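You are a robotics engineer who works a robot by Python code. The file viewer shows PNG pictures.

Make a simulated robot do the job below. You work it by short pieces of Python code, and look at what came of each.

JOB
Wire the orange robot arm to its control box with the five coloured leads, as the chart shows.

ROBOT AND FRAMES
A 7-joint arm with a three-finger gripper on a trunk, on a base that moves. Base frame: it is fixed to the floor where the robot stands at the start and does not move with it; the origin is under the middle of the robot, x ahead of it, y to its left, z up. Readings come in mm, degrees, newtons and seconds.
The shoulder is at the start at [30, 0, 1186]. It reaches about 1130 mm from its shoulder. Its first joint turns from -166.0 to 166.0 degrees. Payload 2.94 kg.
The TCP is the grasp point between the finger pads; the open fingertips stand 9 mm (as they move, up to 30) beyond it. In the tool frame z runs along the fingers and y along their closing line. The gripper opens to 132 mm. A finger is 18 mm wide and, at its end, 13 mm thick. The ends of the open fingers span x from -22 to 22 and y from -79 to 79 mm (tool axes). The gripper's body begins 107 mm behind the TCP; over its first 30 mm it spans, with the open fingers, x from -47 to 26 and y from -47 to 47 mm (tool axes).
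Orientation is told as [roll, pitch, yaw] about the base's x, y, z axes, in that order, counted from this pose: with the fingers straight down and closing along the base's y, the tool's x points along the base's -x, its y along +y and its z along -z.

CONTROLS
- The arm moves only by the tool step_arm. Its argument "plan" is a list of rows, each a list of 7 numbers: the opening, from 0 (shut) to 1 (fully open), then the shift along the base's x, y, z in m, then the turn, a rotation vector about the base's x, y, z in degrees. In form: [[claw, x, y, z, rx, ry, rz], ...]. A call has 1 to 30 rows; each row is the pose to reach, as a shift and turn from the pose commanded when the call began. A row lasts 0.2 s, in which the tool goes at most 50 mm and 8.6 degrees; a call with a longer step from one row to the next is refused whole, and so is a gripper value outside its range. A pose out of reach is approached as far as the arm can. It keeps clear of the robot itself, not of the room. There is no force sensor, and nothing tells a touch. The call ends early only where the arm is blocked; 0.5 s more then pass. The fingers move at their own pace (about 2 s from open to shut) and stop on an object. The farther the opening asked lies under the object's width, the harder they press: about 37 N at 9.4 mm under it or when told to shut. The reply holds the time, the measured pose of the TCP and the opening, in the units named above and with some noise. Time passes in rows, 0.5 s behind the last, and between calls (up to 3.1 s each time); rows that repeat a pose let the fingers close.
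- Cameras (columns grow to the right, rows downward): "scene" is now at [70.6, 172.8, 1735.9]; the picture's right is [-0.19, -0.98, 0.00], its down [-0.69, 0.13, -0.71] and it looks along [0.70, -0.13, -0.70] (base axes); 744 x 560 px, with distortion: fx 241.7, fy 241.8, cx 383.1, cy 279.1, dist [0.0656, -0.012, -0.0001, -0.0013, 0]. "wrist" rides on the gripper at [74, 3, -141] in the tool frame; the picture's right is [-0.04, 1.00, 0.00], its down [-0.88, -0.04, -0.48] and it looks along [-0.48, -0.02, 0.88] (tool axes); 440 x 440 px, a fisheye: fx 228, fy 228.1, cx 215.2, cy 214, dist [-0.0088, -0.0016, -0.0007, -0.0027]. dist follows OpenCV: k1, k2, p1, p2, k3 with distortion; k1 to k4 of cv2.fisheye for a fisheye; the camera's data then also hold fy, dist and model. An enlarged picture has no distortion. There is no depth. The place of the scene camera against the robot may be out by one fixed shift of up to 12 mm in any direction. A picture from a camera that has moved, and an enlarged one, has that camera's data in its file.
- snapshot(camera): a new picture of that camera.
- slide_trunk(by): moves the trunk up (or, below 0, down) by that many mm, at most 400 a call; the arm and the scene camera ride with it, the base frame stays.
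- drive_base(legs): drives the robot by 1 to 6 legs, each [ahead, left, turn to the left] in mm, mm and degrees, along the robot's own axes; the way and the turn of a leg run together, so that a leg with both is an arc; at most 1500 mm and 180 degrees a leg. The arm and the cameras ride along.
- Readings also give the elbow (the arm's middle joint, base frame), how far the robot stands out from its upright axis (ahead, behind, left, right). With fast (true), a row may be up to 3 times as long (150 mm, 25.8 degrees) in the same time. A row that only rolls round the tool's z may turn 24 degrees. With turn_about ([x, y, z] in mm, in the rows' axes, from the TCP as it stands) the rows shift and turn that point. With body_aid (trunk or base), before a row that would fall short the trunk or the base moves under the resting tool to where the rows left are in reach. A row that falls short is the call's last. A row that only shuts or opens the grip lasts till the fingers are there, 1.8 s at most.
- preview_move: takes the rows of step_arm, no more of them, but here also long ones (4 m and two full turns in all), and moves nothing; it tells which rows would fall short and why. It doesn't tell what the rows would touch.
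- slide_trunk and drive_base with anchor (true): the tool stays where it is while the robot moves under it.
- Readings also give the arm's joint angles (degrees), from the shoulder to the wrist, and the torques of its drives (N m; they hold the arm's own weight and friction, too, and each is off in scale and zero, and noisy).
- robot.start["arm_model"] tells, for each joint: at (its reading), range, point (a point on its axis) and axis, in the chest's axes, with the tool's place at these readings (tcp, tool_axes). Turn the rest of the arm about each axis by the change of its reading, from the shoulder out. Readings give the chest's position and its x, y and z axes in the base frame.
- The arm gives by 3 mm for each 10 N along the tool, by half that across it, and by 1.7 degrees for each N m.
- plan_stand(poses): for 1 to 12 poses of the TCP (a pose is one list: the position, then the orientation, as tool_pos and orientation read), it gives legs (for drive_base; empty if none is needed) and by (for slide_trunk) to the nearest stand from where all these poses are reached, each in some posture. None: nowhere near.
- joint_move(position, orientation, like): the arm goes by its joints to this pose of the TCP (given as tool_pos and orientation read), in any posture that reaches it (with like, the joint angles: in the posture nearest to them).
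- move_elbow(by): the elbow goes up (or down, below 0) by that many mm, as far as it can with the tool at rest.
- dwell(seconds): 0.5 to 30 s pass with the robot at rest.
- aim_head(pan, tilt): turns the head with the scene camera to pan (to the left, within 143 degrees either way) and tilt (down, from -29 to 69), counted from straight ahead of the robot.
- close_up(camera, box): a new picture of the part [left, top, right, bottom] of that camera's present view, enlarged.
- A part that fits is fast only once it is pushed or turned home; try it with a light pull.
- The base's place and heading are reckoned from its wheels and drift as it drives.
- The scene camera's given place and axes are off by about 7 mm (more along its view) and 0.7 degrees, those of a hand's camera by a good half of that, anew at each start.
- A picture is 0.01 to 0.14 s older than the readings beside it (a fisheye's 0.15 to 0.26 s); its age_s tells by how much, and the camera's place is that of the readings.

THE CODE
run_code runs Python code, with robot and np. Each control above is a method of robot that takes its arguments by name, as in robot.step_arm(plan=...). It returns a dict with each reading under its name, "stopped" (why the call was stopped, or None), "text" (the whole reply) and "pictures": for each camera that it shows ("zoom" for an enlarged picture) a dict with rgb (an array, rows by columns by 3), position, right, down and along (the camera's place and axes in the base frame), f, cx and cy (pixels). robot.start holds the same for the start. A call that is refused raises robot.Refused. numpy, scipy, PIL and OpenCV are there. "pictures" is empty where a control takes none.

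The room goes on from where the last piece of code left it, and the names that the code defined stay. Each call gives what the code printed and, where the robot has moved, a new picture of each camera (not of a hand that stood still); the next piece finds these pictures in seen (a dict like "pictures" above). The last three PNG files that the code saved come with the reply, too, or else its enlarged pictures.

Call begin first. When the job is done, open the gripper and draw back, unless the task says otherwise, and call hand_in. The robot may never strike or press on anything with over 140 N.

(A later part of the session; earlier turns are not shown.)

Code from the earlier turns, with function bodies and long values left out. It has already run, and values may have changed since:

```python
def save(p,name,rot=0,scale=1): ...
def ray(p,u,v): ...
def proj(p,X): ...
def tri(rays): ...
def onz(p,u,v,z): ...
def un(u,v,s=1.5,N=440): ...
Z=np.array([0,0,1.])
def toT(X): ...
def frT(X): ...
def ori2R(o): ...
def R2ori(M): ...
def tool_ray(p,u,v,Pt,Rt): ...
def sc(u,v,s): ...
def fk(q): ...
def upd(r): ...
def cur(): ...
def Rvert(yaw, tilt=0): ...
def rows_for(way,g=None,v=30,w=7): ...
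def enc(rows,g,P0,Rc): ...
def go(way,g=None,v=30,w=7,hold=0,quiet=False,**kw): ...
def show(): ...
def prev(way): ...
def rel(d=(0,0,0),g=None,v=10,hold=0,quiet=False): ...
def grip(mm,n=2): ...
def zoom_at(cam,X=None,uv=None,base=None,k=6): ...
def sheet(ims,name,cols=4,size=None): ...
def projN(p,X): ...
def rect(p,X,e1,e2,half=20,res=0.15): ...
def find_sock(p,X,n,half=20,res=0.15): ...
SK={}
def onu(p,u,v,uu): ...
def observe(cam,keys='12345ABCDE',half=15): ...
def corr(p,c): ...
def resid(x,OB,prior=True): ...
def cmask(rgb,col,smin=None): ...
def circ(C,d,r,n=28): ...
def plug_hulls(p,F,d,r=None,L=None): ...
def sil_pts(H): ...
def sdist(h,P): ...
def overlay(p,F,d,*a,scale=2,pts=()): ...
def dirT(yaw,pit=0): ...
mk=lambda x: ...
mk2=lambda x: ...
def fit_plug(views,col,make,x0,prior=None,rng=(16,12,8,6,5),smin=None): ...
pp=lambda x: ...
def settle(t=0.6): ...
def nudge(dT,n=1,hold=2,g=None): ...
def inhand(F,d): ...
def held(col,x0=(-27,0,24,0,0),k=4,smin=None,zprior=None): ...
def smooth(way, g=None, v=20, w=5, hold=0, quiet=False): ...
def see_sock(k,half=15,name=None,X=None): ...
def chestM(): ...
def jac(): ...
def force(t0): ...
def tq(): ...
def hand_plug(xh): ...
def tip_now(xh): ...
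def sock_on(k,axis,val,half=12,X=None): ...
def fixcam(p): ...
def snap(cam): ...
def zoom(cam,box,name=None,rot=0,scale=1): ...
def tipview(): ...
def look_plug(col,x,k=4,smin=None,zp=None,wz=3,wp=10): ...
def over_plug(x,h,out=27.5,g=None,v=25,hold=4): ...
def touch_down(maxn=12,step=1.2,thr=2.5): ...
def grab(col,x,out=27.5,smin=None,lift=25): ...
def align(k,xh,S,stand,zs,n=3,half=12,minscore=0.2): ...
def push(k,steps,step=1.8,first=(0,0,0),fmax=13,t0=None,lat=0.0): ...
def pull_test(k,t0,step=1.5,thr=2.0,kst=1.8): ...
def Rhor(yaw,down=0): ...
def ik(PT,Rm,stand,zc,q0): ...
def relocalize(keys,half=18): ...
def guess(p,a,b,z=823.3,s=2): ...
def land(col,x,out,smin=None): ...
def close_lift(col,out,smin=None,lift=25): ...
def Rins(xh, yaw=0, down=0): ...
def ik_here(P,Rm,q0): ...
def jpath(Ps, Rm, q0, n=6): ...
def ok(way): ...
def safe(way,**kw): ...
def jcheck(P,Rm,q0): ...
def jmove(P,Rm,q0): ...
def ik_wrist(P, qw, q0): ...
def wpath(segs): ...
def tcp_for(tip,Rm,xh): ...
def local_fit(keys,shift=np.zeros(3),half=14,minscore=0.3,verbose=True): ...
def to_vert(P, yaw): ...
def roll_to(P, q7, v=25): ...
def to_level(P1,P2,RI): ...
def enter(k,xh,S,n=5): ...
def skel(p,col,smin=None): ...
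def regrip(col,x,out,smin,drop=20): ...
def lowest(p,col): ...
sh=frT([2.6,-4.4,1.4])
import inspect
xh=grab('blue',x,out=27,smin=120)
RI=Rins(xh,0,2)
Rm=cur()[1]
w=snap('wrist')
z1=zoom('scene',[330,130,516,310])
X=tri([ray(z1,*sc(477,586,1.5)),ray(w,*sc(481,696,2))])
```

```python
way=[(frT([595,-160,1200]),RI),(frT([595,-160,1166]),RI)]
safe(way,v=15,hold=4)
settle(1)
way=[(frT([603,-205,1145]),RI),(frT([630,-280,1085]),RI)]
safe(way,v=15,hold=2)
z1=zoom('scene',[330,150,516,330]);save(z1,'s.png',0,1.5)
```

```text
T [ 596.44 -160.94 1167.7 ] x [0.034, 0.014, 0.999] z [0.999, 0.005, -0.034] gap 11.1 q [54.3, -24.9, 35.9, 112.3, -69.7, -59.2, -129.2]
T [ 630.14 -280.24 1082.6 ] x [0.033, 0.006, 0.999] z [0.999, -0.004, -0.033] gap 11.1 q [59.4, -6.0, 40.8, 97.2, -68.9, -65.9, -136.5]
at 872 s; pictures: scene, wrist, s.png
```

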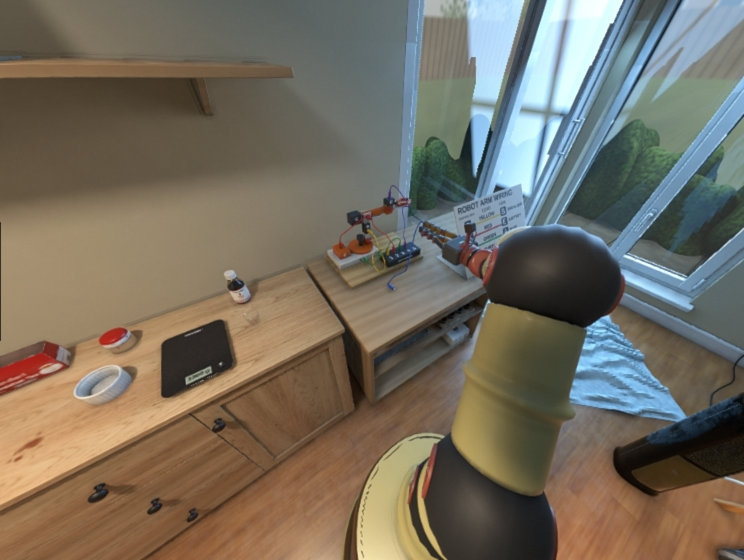

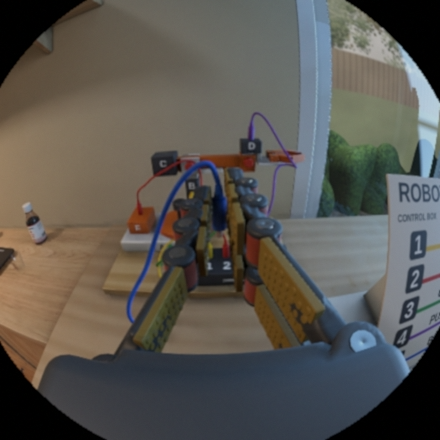

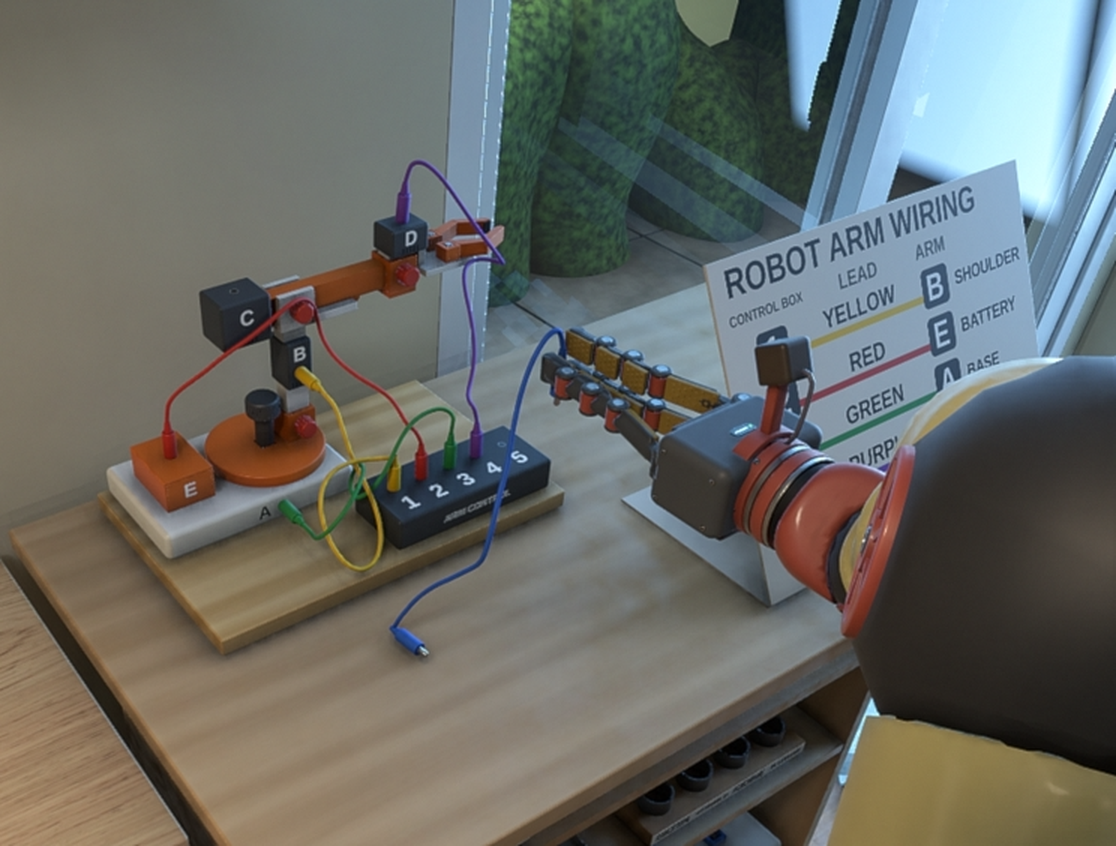

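```python
ims=[]
for T_ in ([660,-385,1070],[665,-390,1095],[668,-390,1112]):
    safe([(frT(T_),RI)],v=15,hold=2)
    ims.append(zoom('scene',[350,200,474,324])['rgb'])
sheet(ims,'s.png',3,size=560)
```

```text
T [ 659.34 -386.33 1069.1 ] x [0.04, 0.013, 0.999] z [0.999, -0.0, -0.04] gap 11.1 q [62.4, 9.1, 37.1, 81.4, -73.4, -66.6, -131.4]
T [ 666.39 -390.32 1095.8 ] x [0.033, 0.016, 0.999] z [0.999, 0.001, -0.033] gap 11.1 q [62.1, 8.8, 35.5, 80.2, -74.2, -65.6, -128.5]
T [ 666.52 -388.22 1114.1 ] x [0.031, 0.007, 1.0] z [1.0, -0.0, -0.031] gap 11.1 q [62.0, 8.2, 34.6, 80.0, -74.7, -65.2, -126.4]
at 883 s; pictures: scene, wrist, s.png
```

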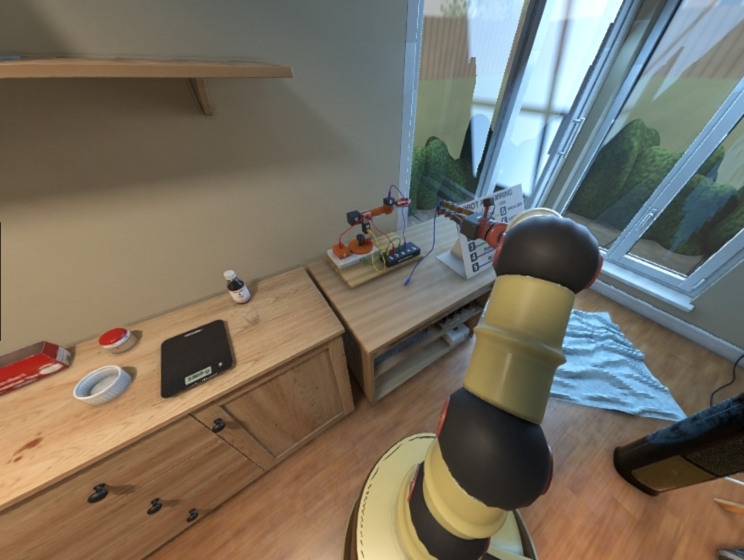

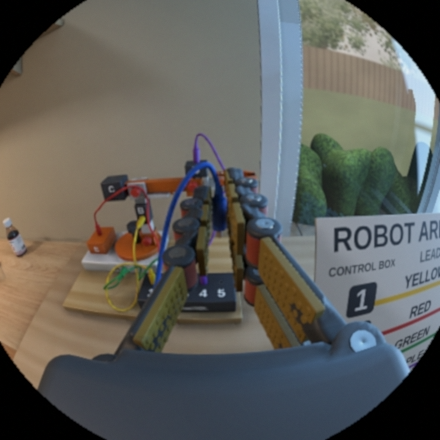

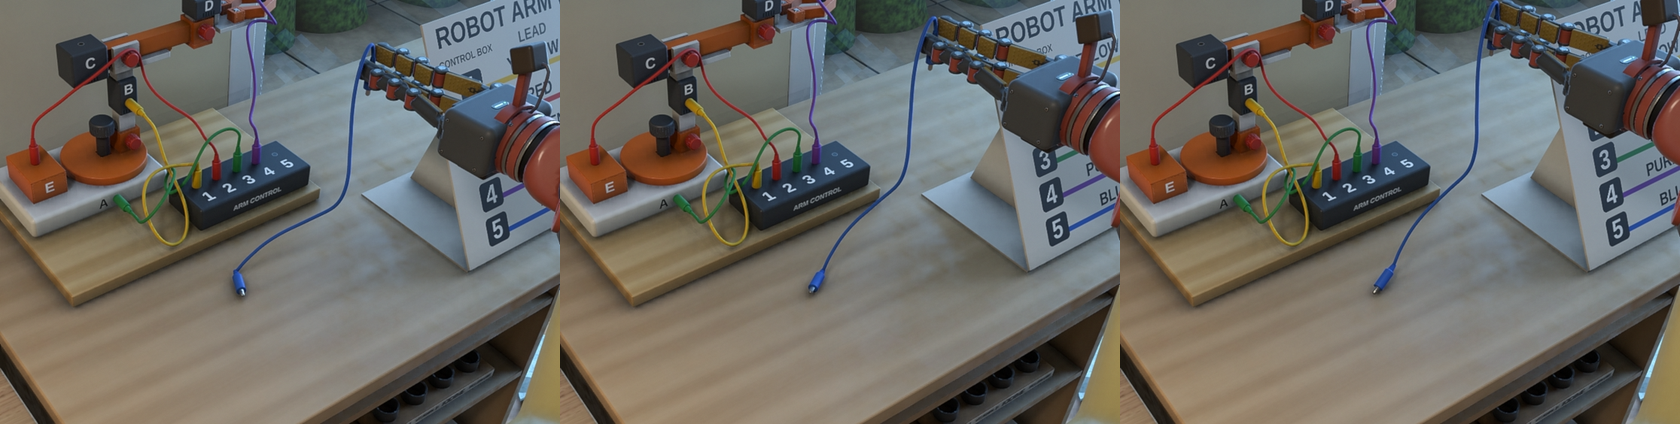

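```python
safe([(frT([690,-386,1040]),RI),(frT([740,-386,990]),RI)],v=15,hold=4)
z1=zoom('scene',[350,200,474,324]);save(z1,'s.png',0,1.5)
print('hover',toT(tcp_for(SK['5']+sh+Z*25,RI,xh)))
```

```text
T [ 740.95 -385.89  988.8 ] x [0.034, 0.013, 0.999] z [0.999, -0.002, -0.034] gap 11.1 q [55.9, 19.3, 39.4, 73.5, -66.2, -63.6, -138.2]
hover [ 803.   -388.26  934.39]
at 886 s; pictures: scene, wrist, s.png
```

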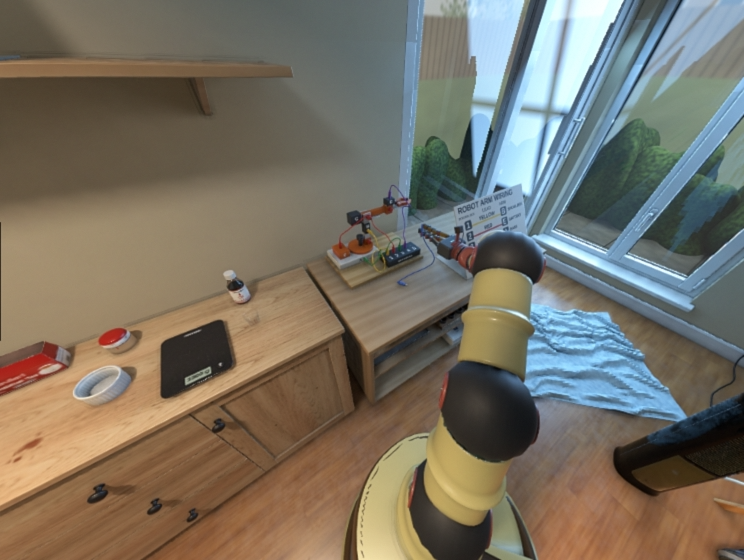

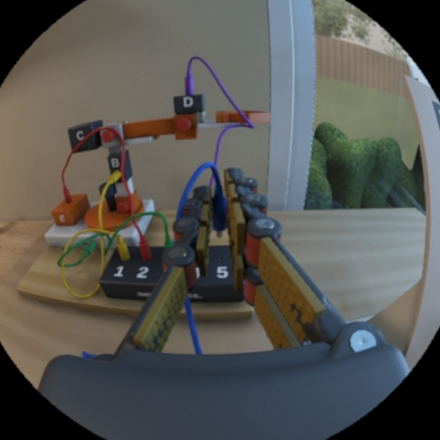

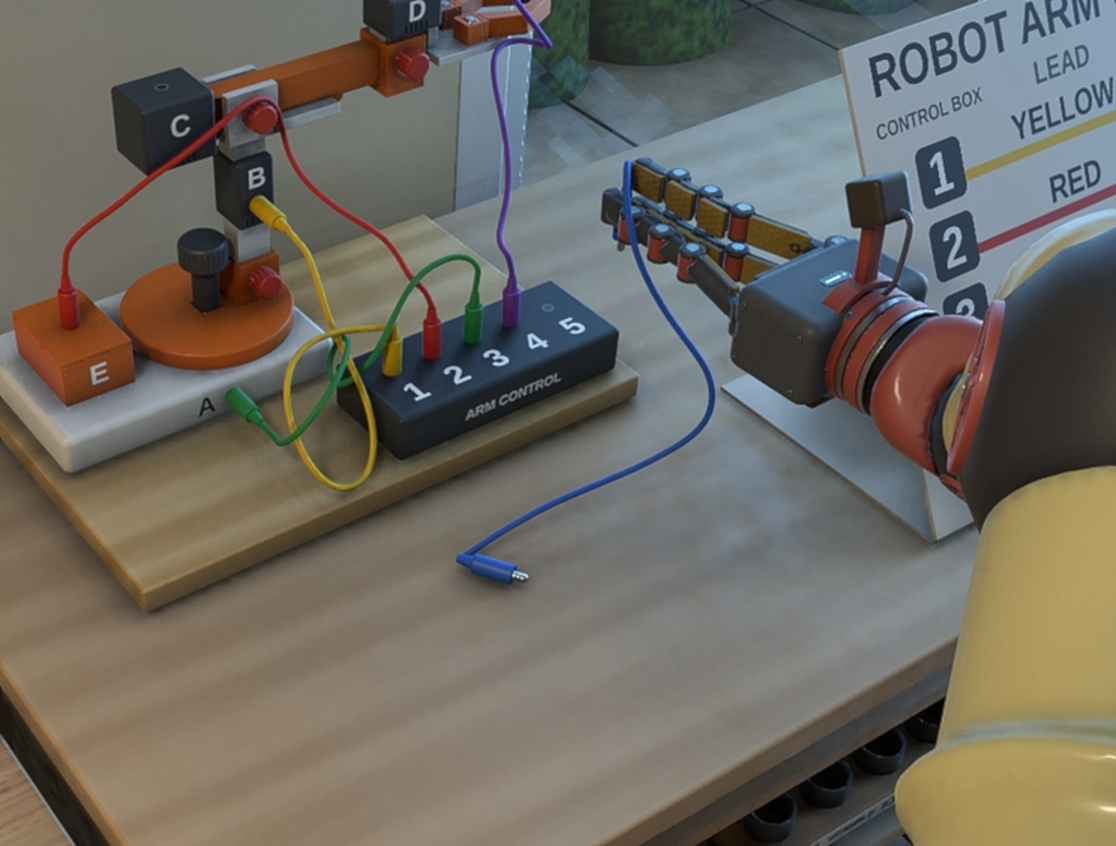

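```python
way=[(frT([660,-330,1080]),RI),(frT([625,-220,1190]),RI),(frT([622,-70,1215]),RI)]
print(ok(way+[(frT([622,-70,1160]),RI),(frT([640,-180,1080]),RI),(frT([690,-300,1000]),RI)]))
safe(way,v=18,hold=4)
settle(1.5)
z1=zoom('scene',[300,150,486,330]);save(z1,'s.png',0,1.5);w=snap('wrist');save(w,'w.png',0,2)
```

```text
True
T [ 622.39  -70.57 1215.1 ] x [0.041, 0.008, 0.999] z [0.999, 0.005, -0.041] gap 11.1 q [40.4, -34.4, 35.3, 114.6, -65.4, -44.8, -125.2]
at 900 s; pictures: scene, wrist, s.png, w.png
```

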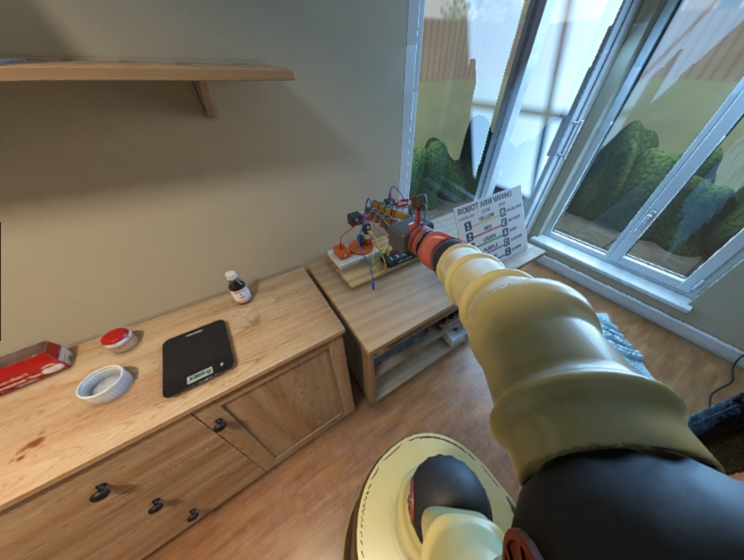

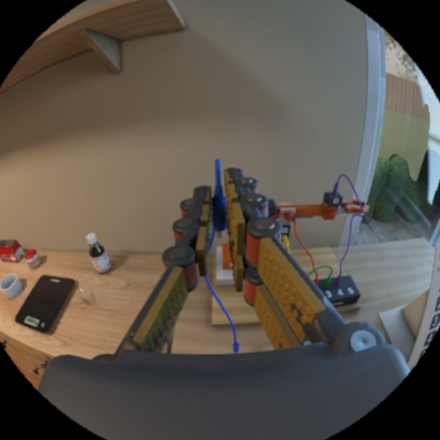

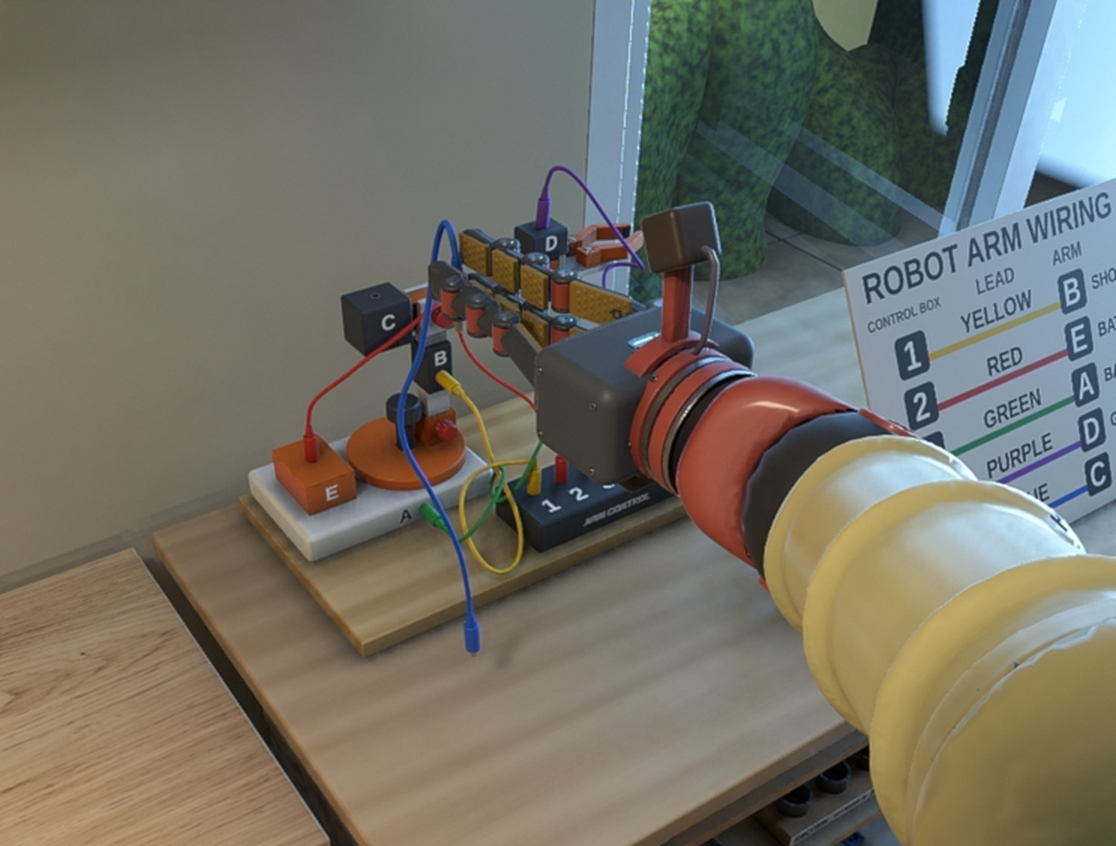

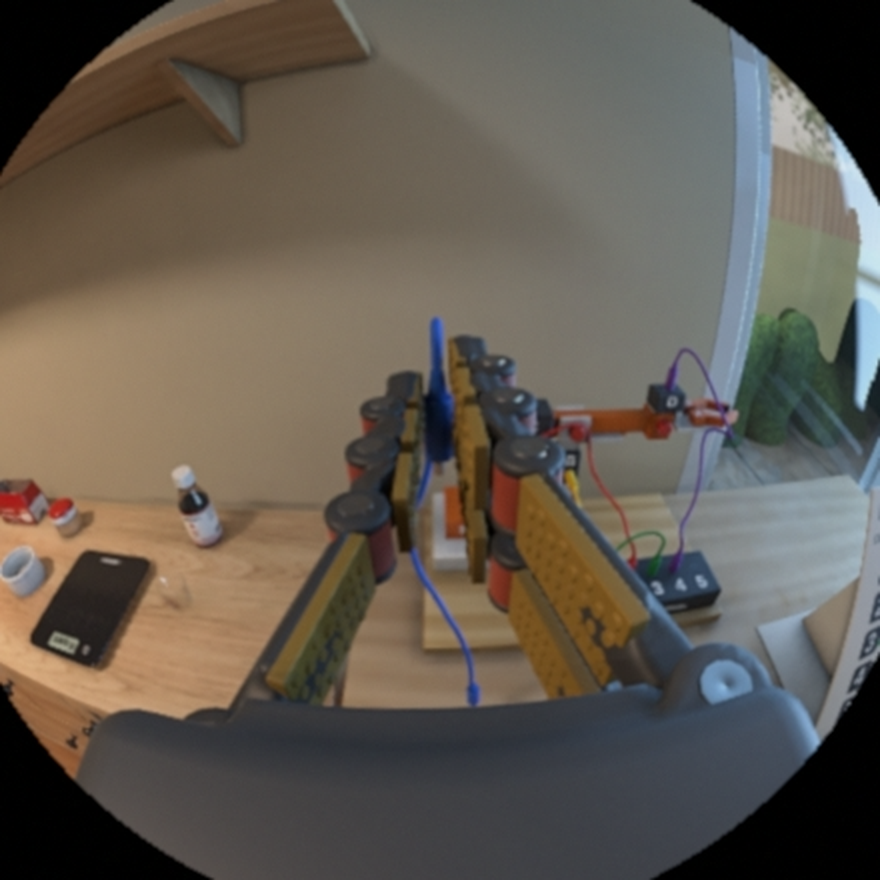

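```python
safe([(frT([610,-45,1200]),RI),(frT([610,-45,1168]),RI)],v=12,hold=3)
safe([(frT([625,-150,1155]),RI),(frT([655,-245,1118]),RI),(frT([700,-325,1050]),RI),(frT([750,-375,985]),RI)],v=15,hold=3)
z1=zoom('scene',[330,190,478,324]);save(z1,'s.png',0,1.5)
```

```text
T [ 609.02  -43.82 1168.1 ] x [0.03, 0.008, 1.0] z [1.0, -0.004, -0.03] gap 11.1 q [37.5, -39.2, 40.9, 119.5, -56.7, -45.3, -134.7]
T [ 748.18 -374.8   985.7 ] x [0.037, 0.014, 0.999] z [0.999, -0.004, -0.037] gap 11.1 q [54.6, 17.4, 43.8, 71.0, -65.2, -62.6, -138.7]
at 914 s; pictures: scene, wrist, s.png
```

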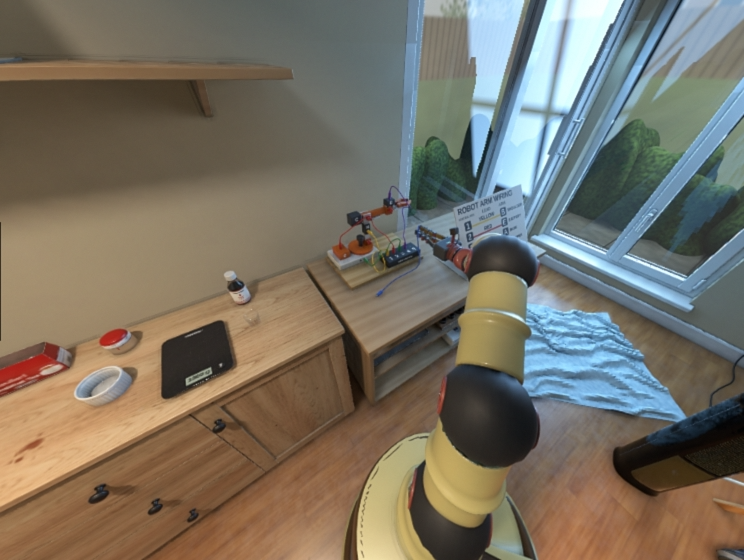

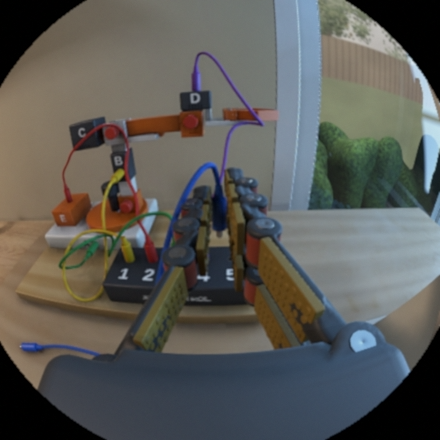

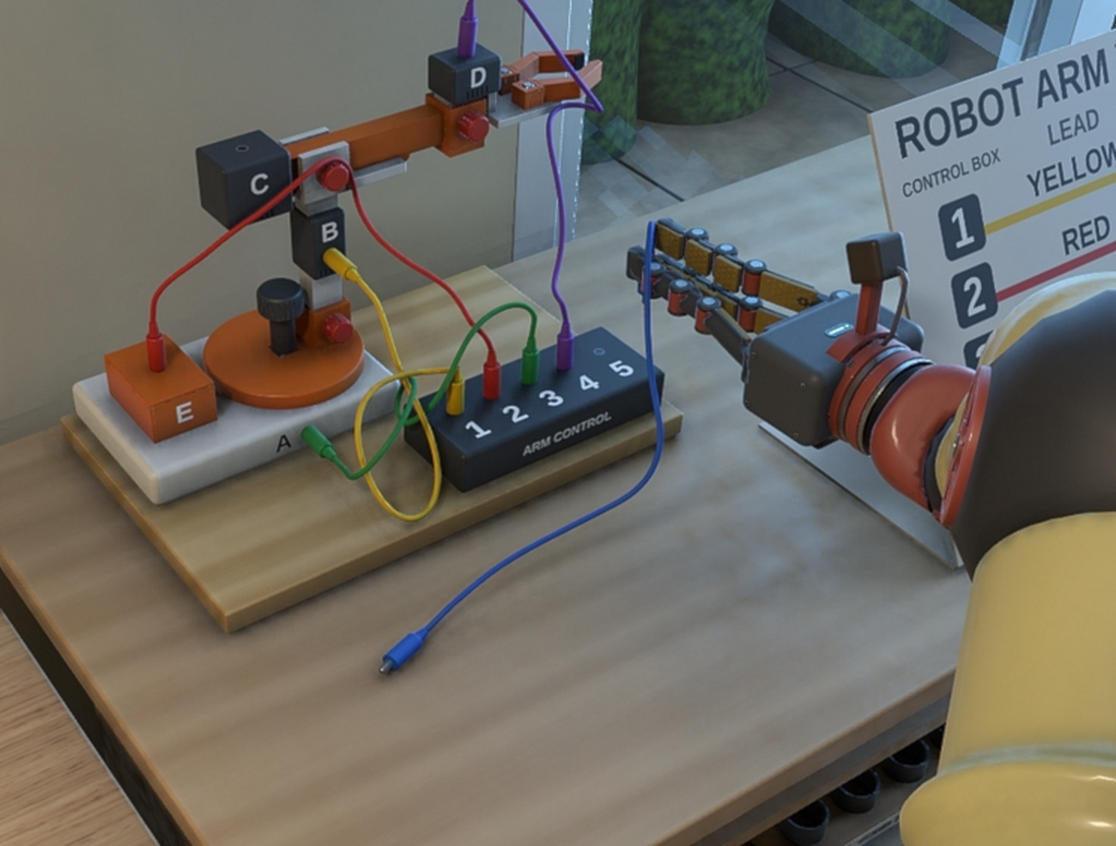

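```python
safe([(tcp_for(SK['5']+sh+Z*25,RI,xh),RI)],v=12,hold=5)
sh5,tiles=local_fit('5',sh)
xh2,ph,mkh=held('blue',x0=xh,zprior=25,smin=120)
S=SK['5']+sh5
sheet([overlay(ph,*mkh(xh2),pts=[S])]+tiles,'z1.png',2,size=660)
```

```text
T [ 806.35 -390.01  933.4 ] x [0.034, 0.006, 0.999] z [0.999, 0.002, -0.034] gap 11.1 q [51.5, 28.0, 42.1, 62.2, -62.5, -60.8, -139.5]
5 0.95; shift [ 3.69 -3.91  2.62] rot [0. 0. 0.] sd [3.25 1.83 3.34] res 0.0
held [-25.62  -0.01  25.08  -0.55   2.21] 1.69 [149]
at 922 s; pictures: scene, wrist, z1.png
```

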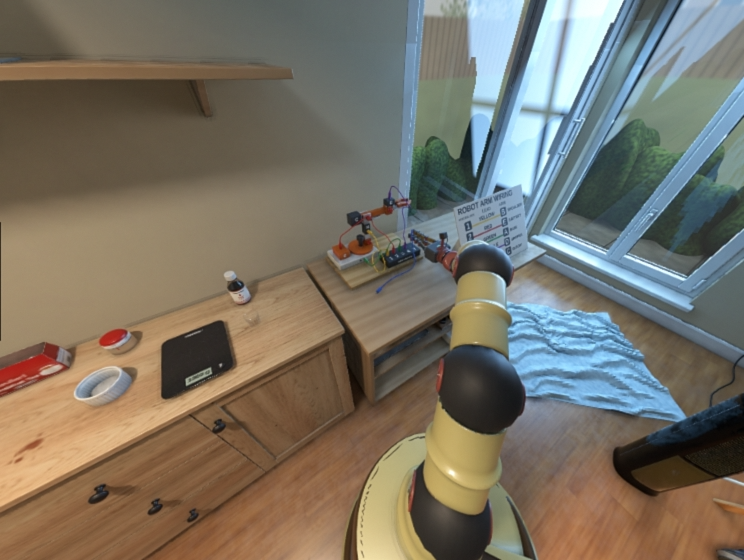

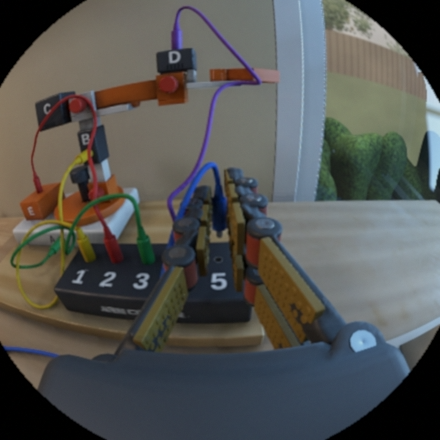

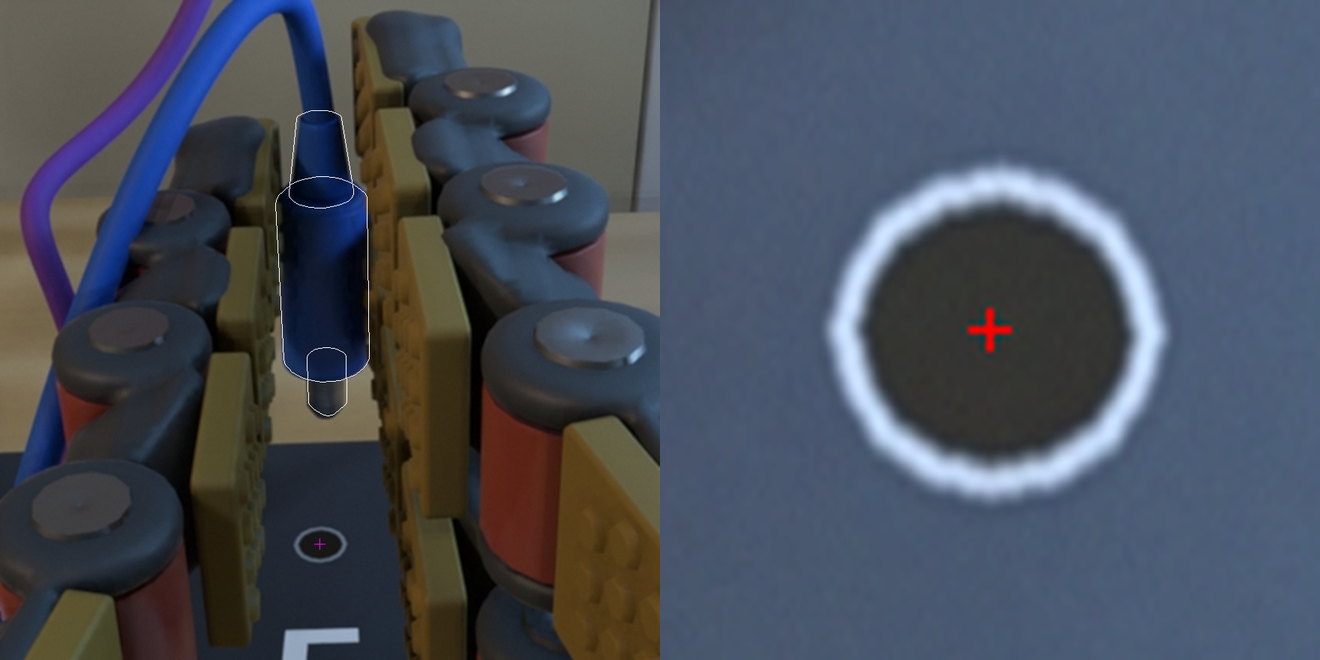

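```python
S=SK['5']+sh
t0=enter('5',xh,S)
```

```text
sock [ 829.42 -388.07  873.69] 0.93 tip [ 830.24 -390.06  897.71] move [ -0.82   1.99 -19.02]
[ 828.22 -389.12  873.69] 0.8 [ 0.23  0.09 -4.42]
0 [ 804.24 -386.79  912.7 ] F [-0.39 -0.06  0.01]
1 [ 804.37 -386.97  911.9 ] F [ 0.72 -0.27 -0.05]
2 [ 804.67 -387.25  910.3 ] F [-0.79  0.06  0.22]
3 [ 803.33 -388.45  908.6 ] F [-4.08 -2.75  1.69]
4 [ 803.34 -388.23  908.1 ] F [-3.92 -3.3   2.96]
at 932 s; pictures: scene, wrist, z1.png
```

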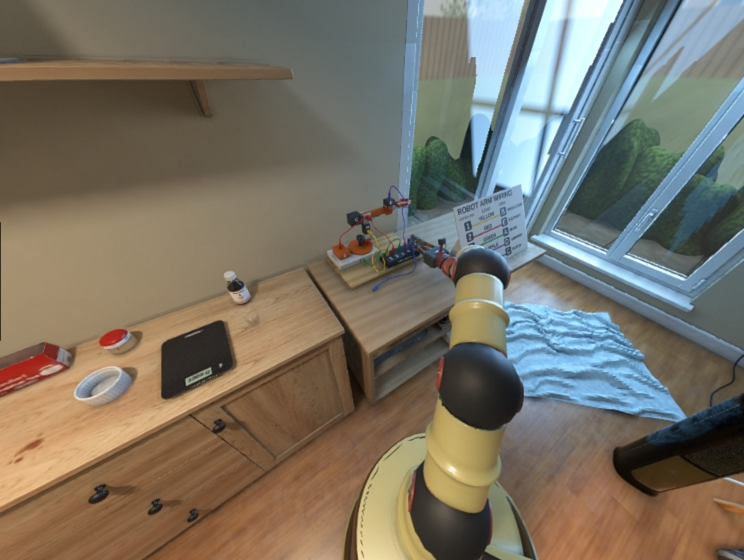

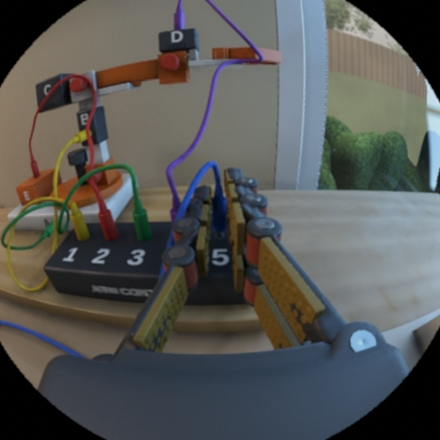

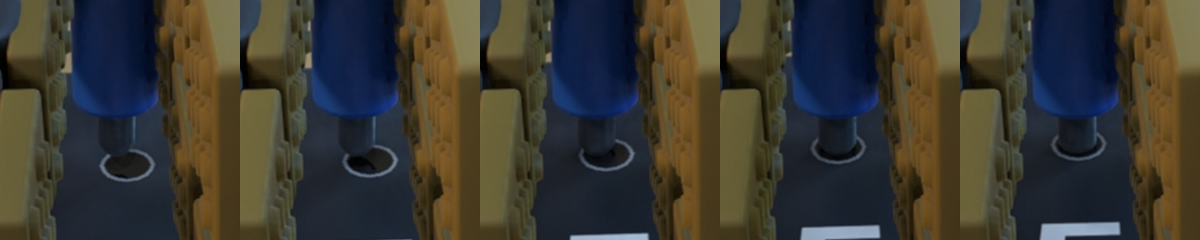

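```python
t0=push('5',12,step=1.6,t0=t0,fmax=13,first=(-1.0,-1.3,0))
```

```text
0 [ 804.24 -388.04  908.4 ] F [ 2.19 -0.7   3.07]
1 [ 803.55 -388.46  906.3 ] F [0.88 0.33 5.32]
2 [ 803.5  -387.52  905.3 ] F [0.7  0.44 6.53]
3 [ 804.51 -388.99  905.3 ] F [-0.27  0.79  8.42]
4 [ 804.39 -388.81  904.9 ] F [ 1.58 -0.19  9.17]
5 [ 802.92 -388.57  901.3 ] F [0.46 0.69 7.19]
6 [ 802.21 -388.41  901.1 ] F [2.37 1.7  8.26]
7 [ 802.3  -388.46  901.1 ] F [-2.02  2.75  9.74]
8 [ 802.12 -388.36  901.  ] F [-0.22  1.76 12.  ]
9 [ 802.07 -388.45  900.9 ] F [-3.41  3.27 14.77]
at 940 s; pictures: scene, wrist, z1.png
```

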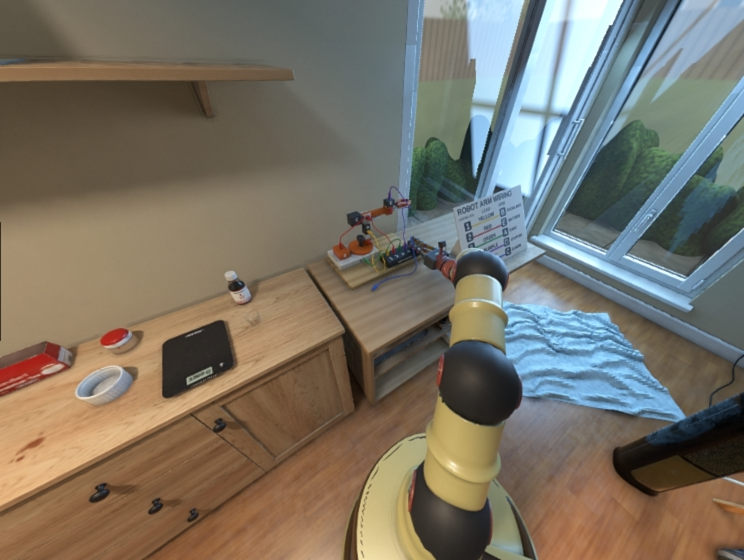

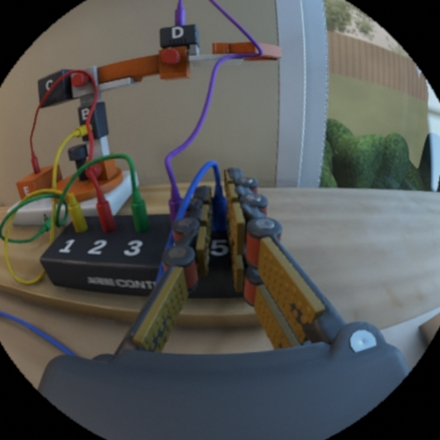

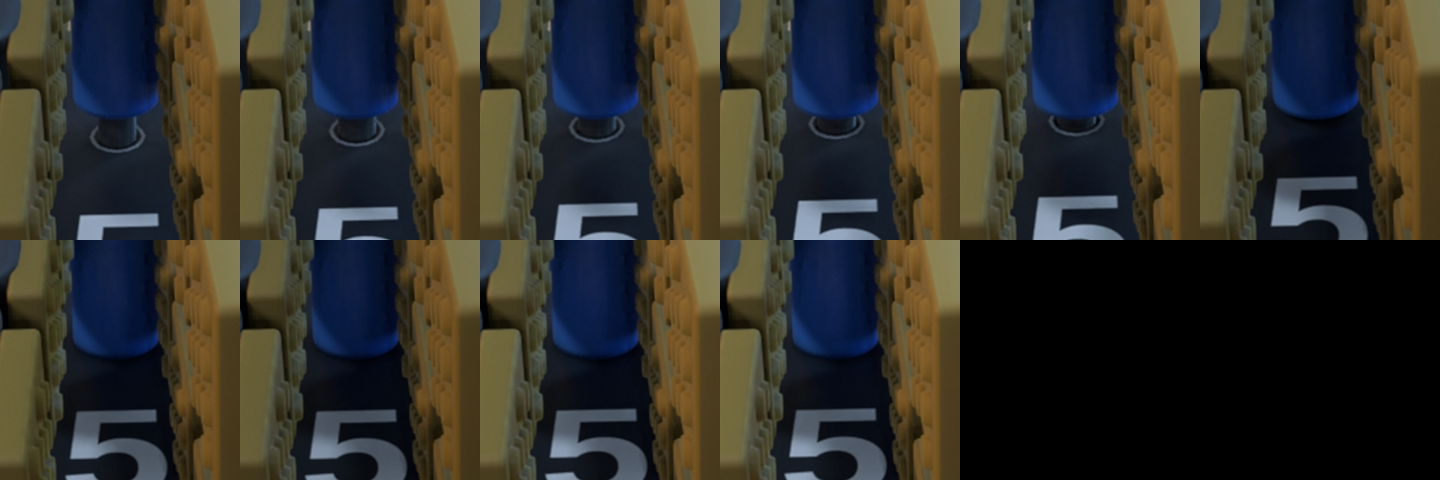

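```python
pull_test('5',t0,step=1.3,thr=1.5,kst=1.4)
a=tipview()['rgb']
grip(18,3)
nudge([-12,0,1],n=2,hold=2)
w=zoom('wrist',[110,110,330,330]);save(w,'w.png',0,1.3)
z1=zoom('scene',[330,190,478,324]);save(z1,'s.png',0,1.5)
```

```text
pull 2.3 N, moved 0.5
left [ 2.19 -0.23  3.09] moved 0.4
at 950 s; pictures: scene, wrist, w.png, s.png
```

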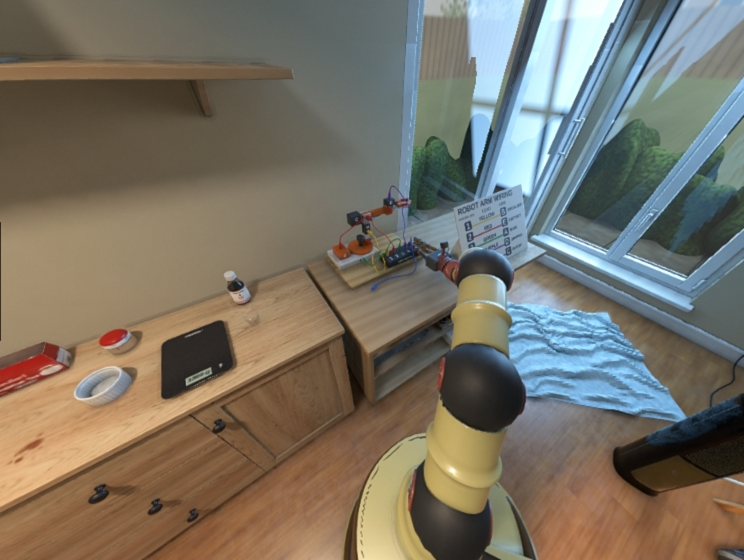

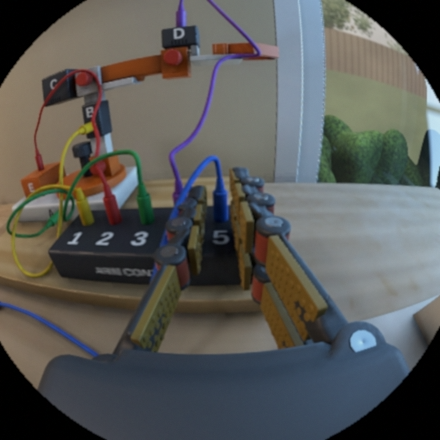

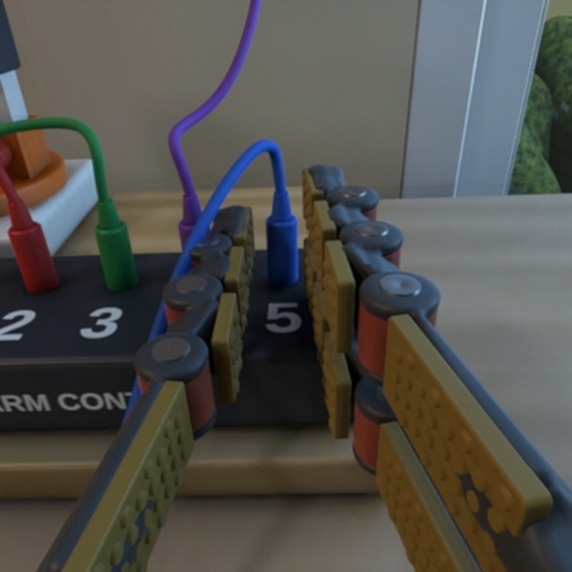

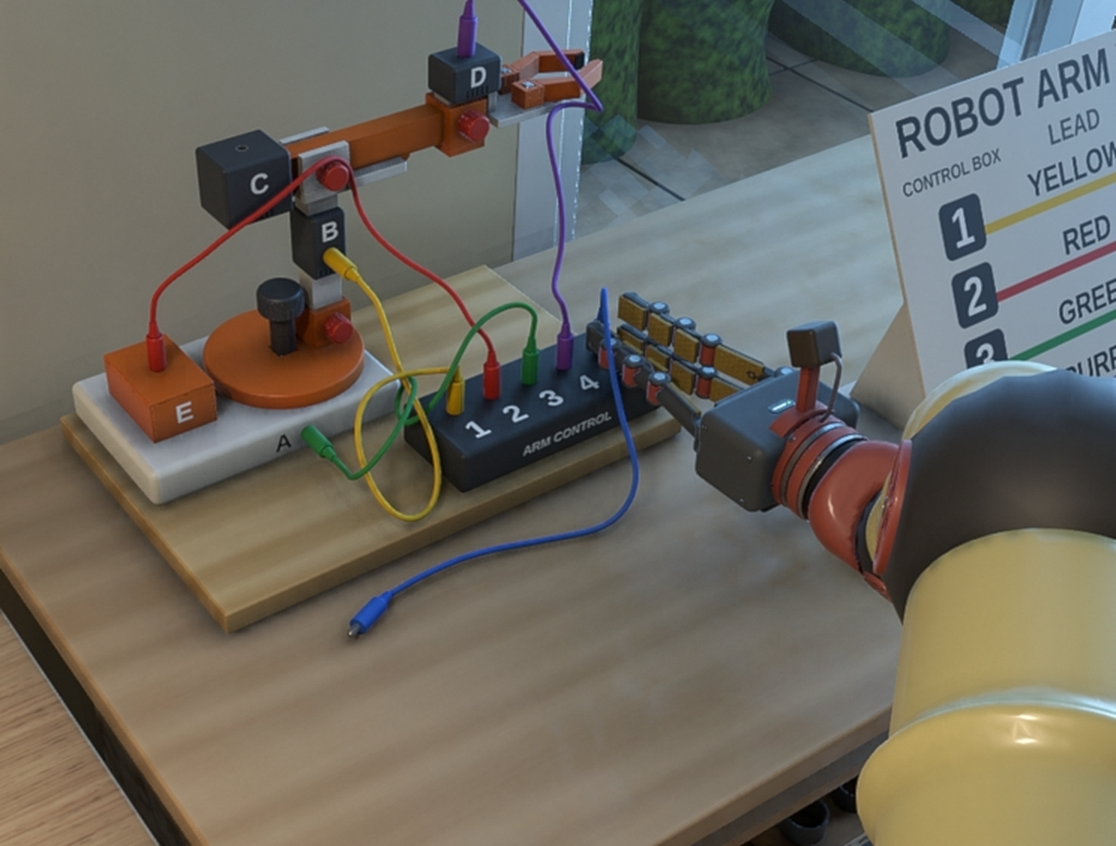

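```python
t1=tq();ims=[]
for i in range(4):
    r=nudge([-22,-1.5,1.5],n=3,hold=2);print(toT(r['tool_pos']),force(t1))
    ims.append(zoom('wrist',[110,110,330,330])['rgb'])
sheet(ims,'w.png',4,size=400)
z1=zoom('scene',[330,190,478,324]);save(z1,'s.png',0,1.5)
```

```text
[ 767.95 -389.09  901.1 ] [-1.12  0.02  0.63]
[ 746.29 -391.33  904.2 ] [-0.42  0.34  0.91]
[ 724.22 -393.69  907.3 ] [-1.25 -0.09  0.8 ]
[ 702.87 -394.74  907.6 ] [-1.14  0.36  1.49]
at 956 s; pictures: scene, wrist, w.png, s.png
```

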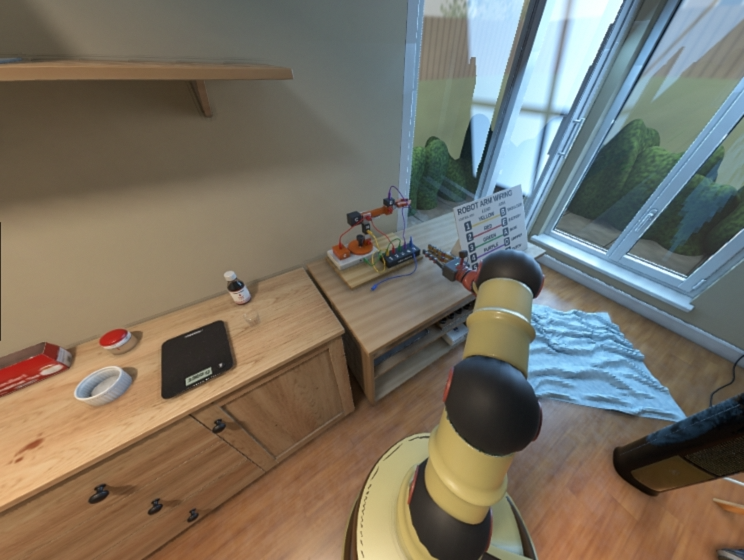

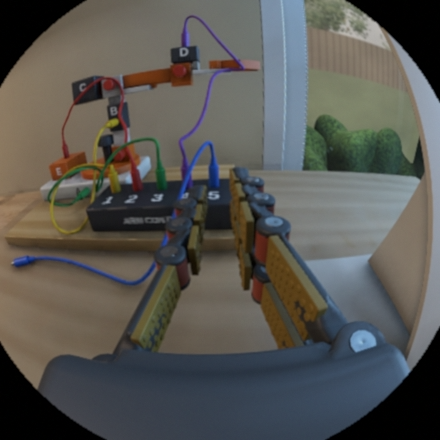

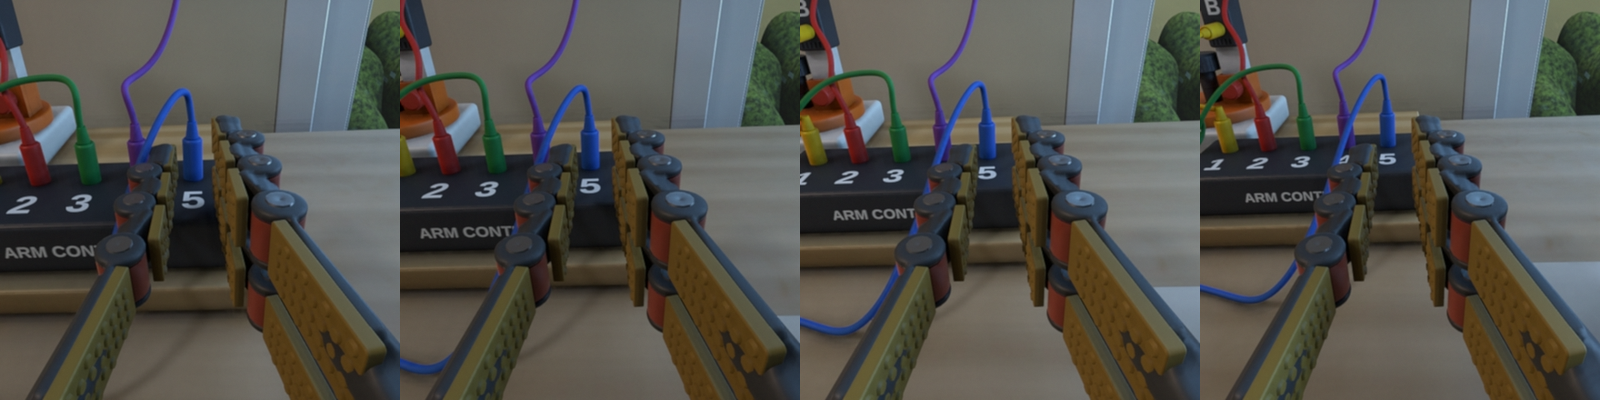

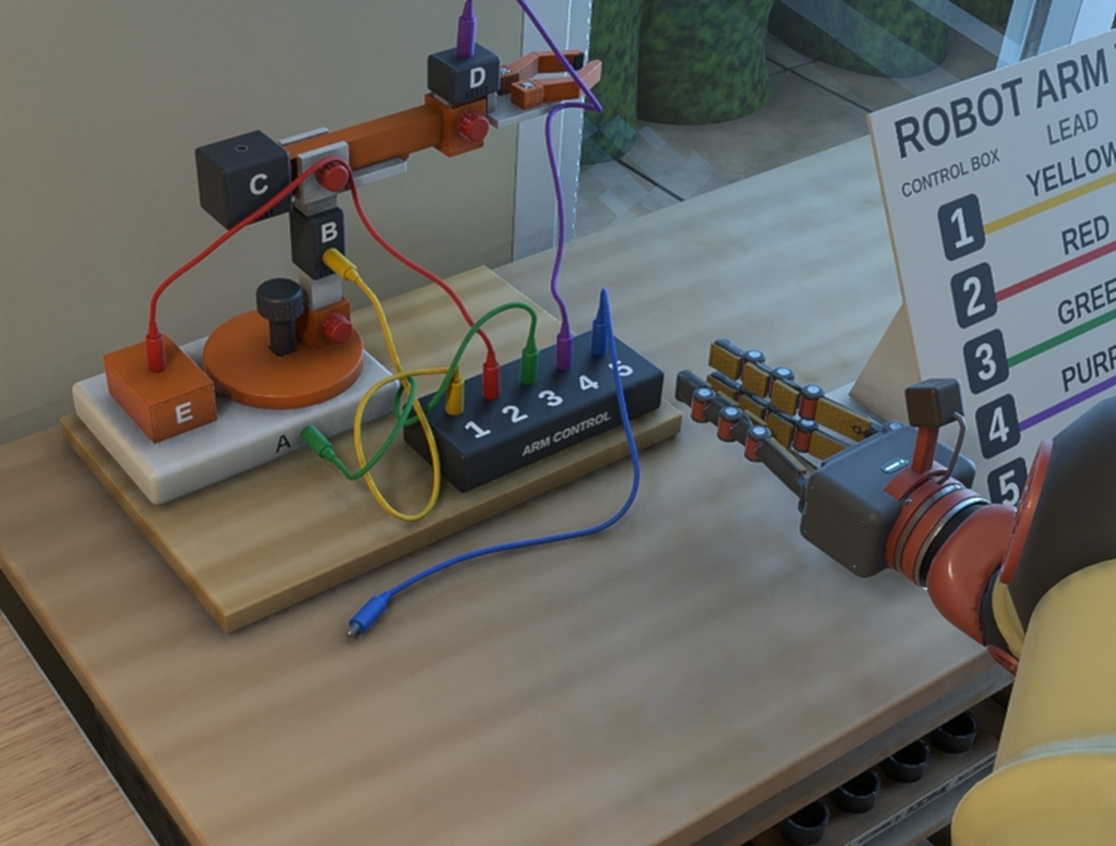

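```python
x=guess(z1,(357,626),(388,595),z=823.7,s=1.5);print('guess',x)
safe([(frT([690,-385,980]),RI),(frT([690,-320,1040]),RI)],v=20)
to_vert(frT([690,-170,1020]),min(x[3],125))
save(snap('wrist'),'w.png',0,2)
```

```text
guess [ 726.25 -111.77  823.7   111.58    0.  ]
T [ 687.59 -319.58 1040.1 ] x [0.04, 0.013, 0.999] z [0.999, -0.002, -0.04] gap 17.5 q [56.4, 2.2, 47.2, 83.2, -66.7, -64.0, -138.3]
goal q [  28.   17.   21.   63.   -0.   79. -139.]
T [ 690.9  -168.26 1020.7 ] x [0.368, -0.93, -0.003] z [0.002, 0.005, -1.0] gap 17.5 q [28.1, 16.4, 20.0, 65.2, 0.3, 78.3, -139.0]
at 965 s; pictures: scene, wrist, w.png
```

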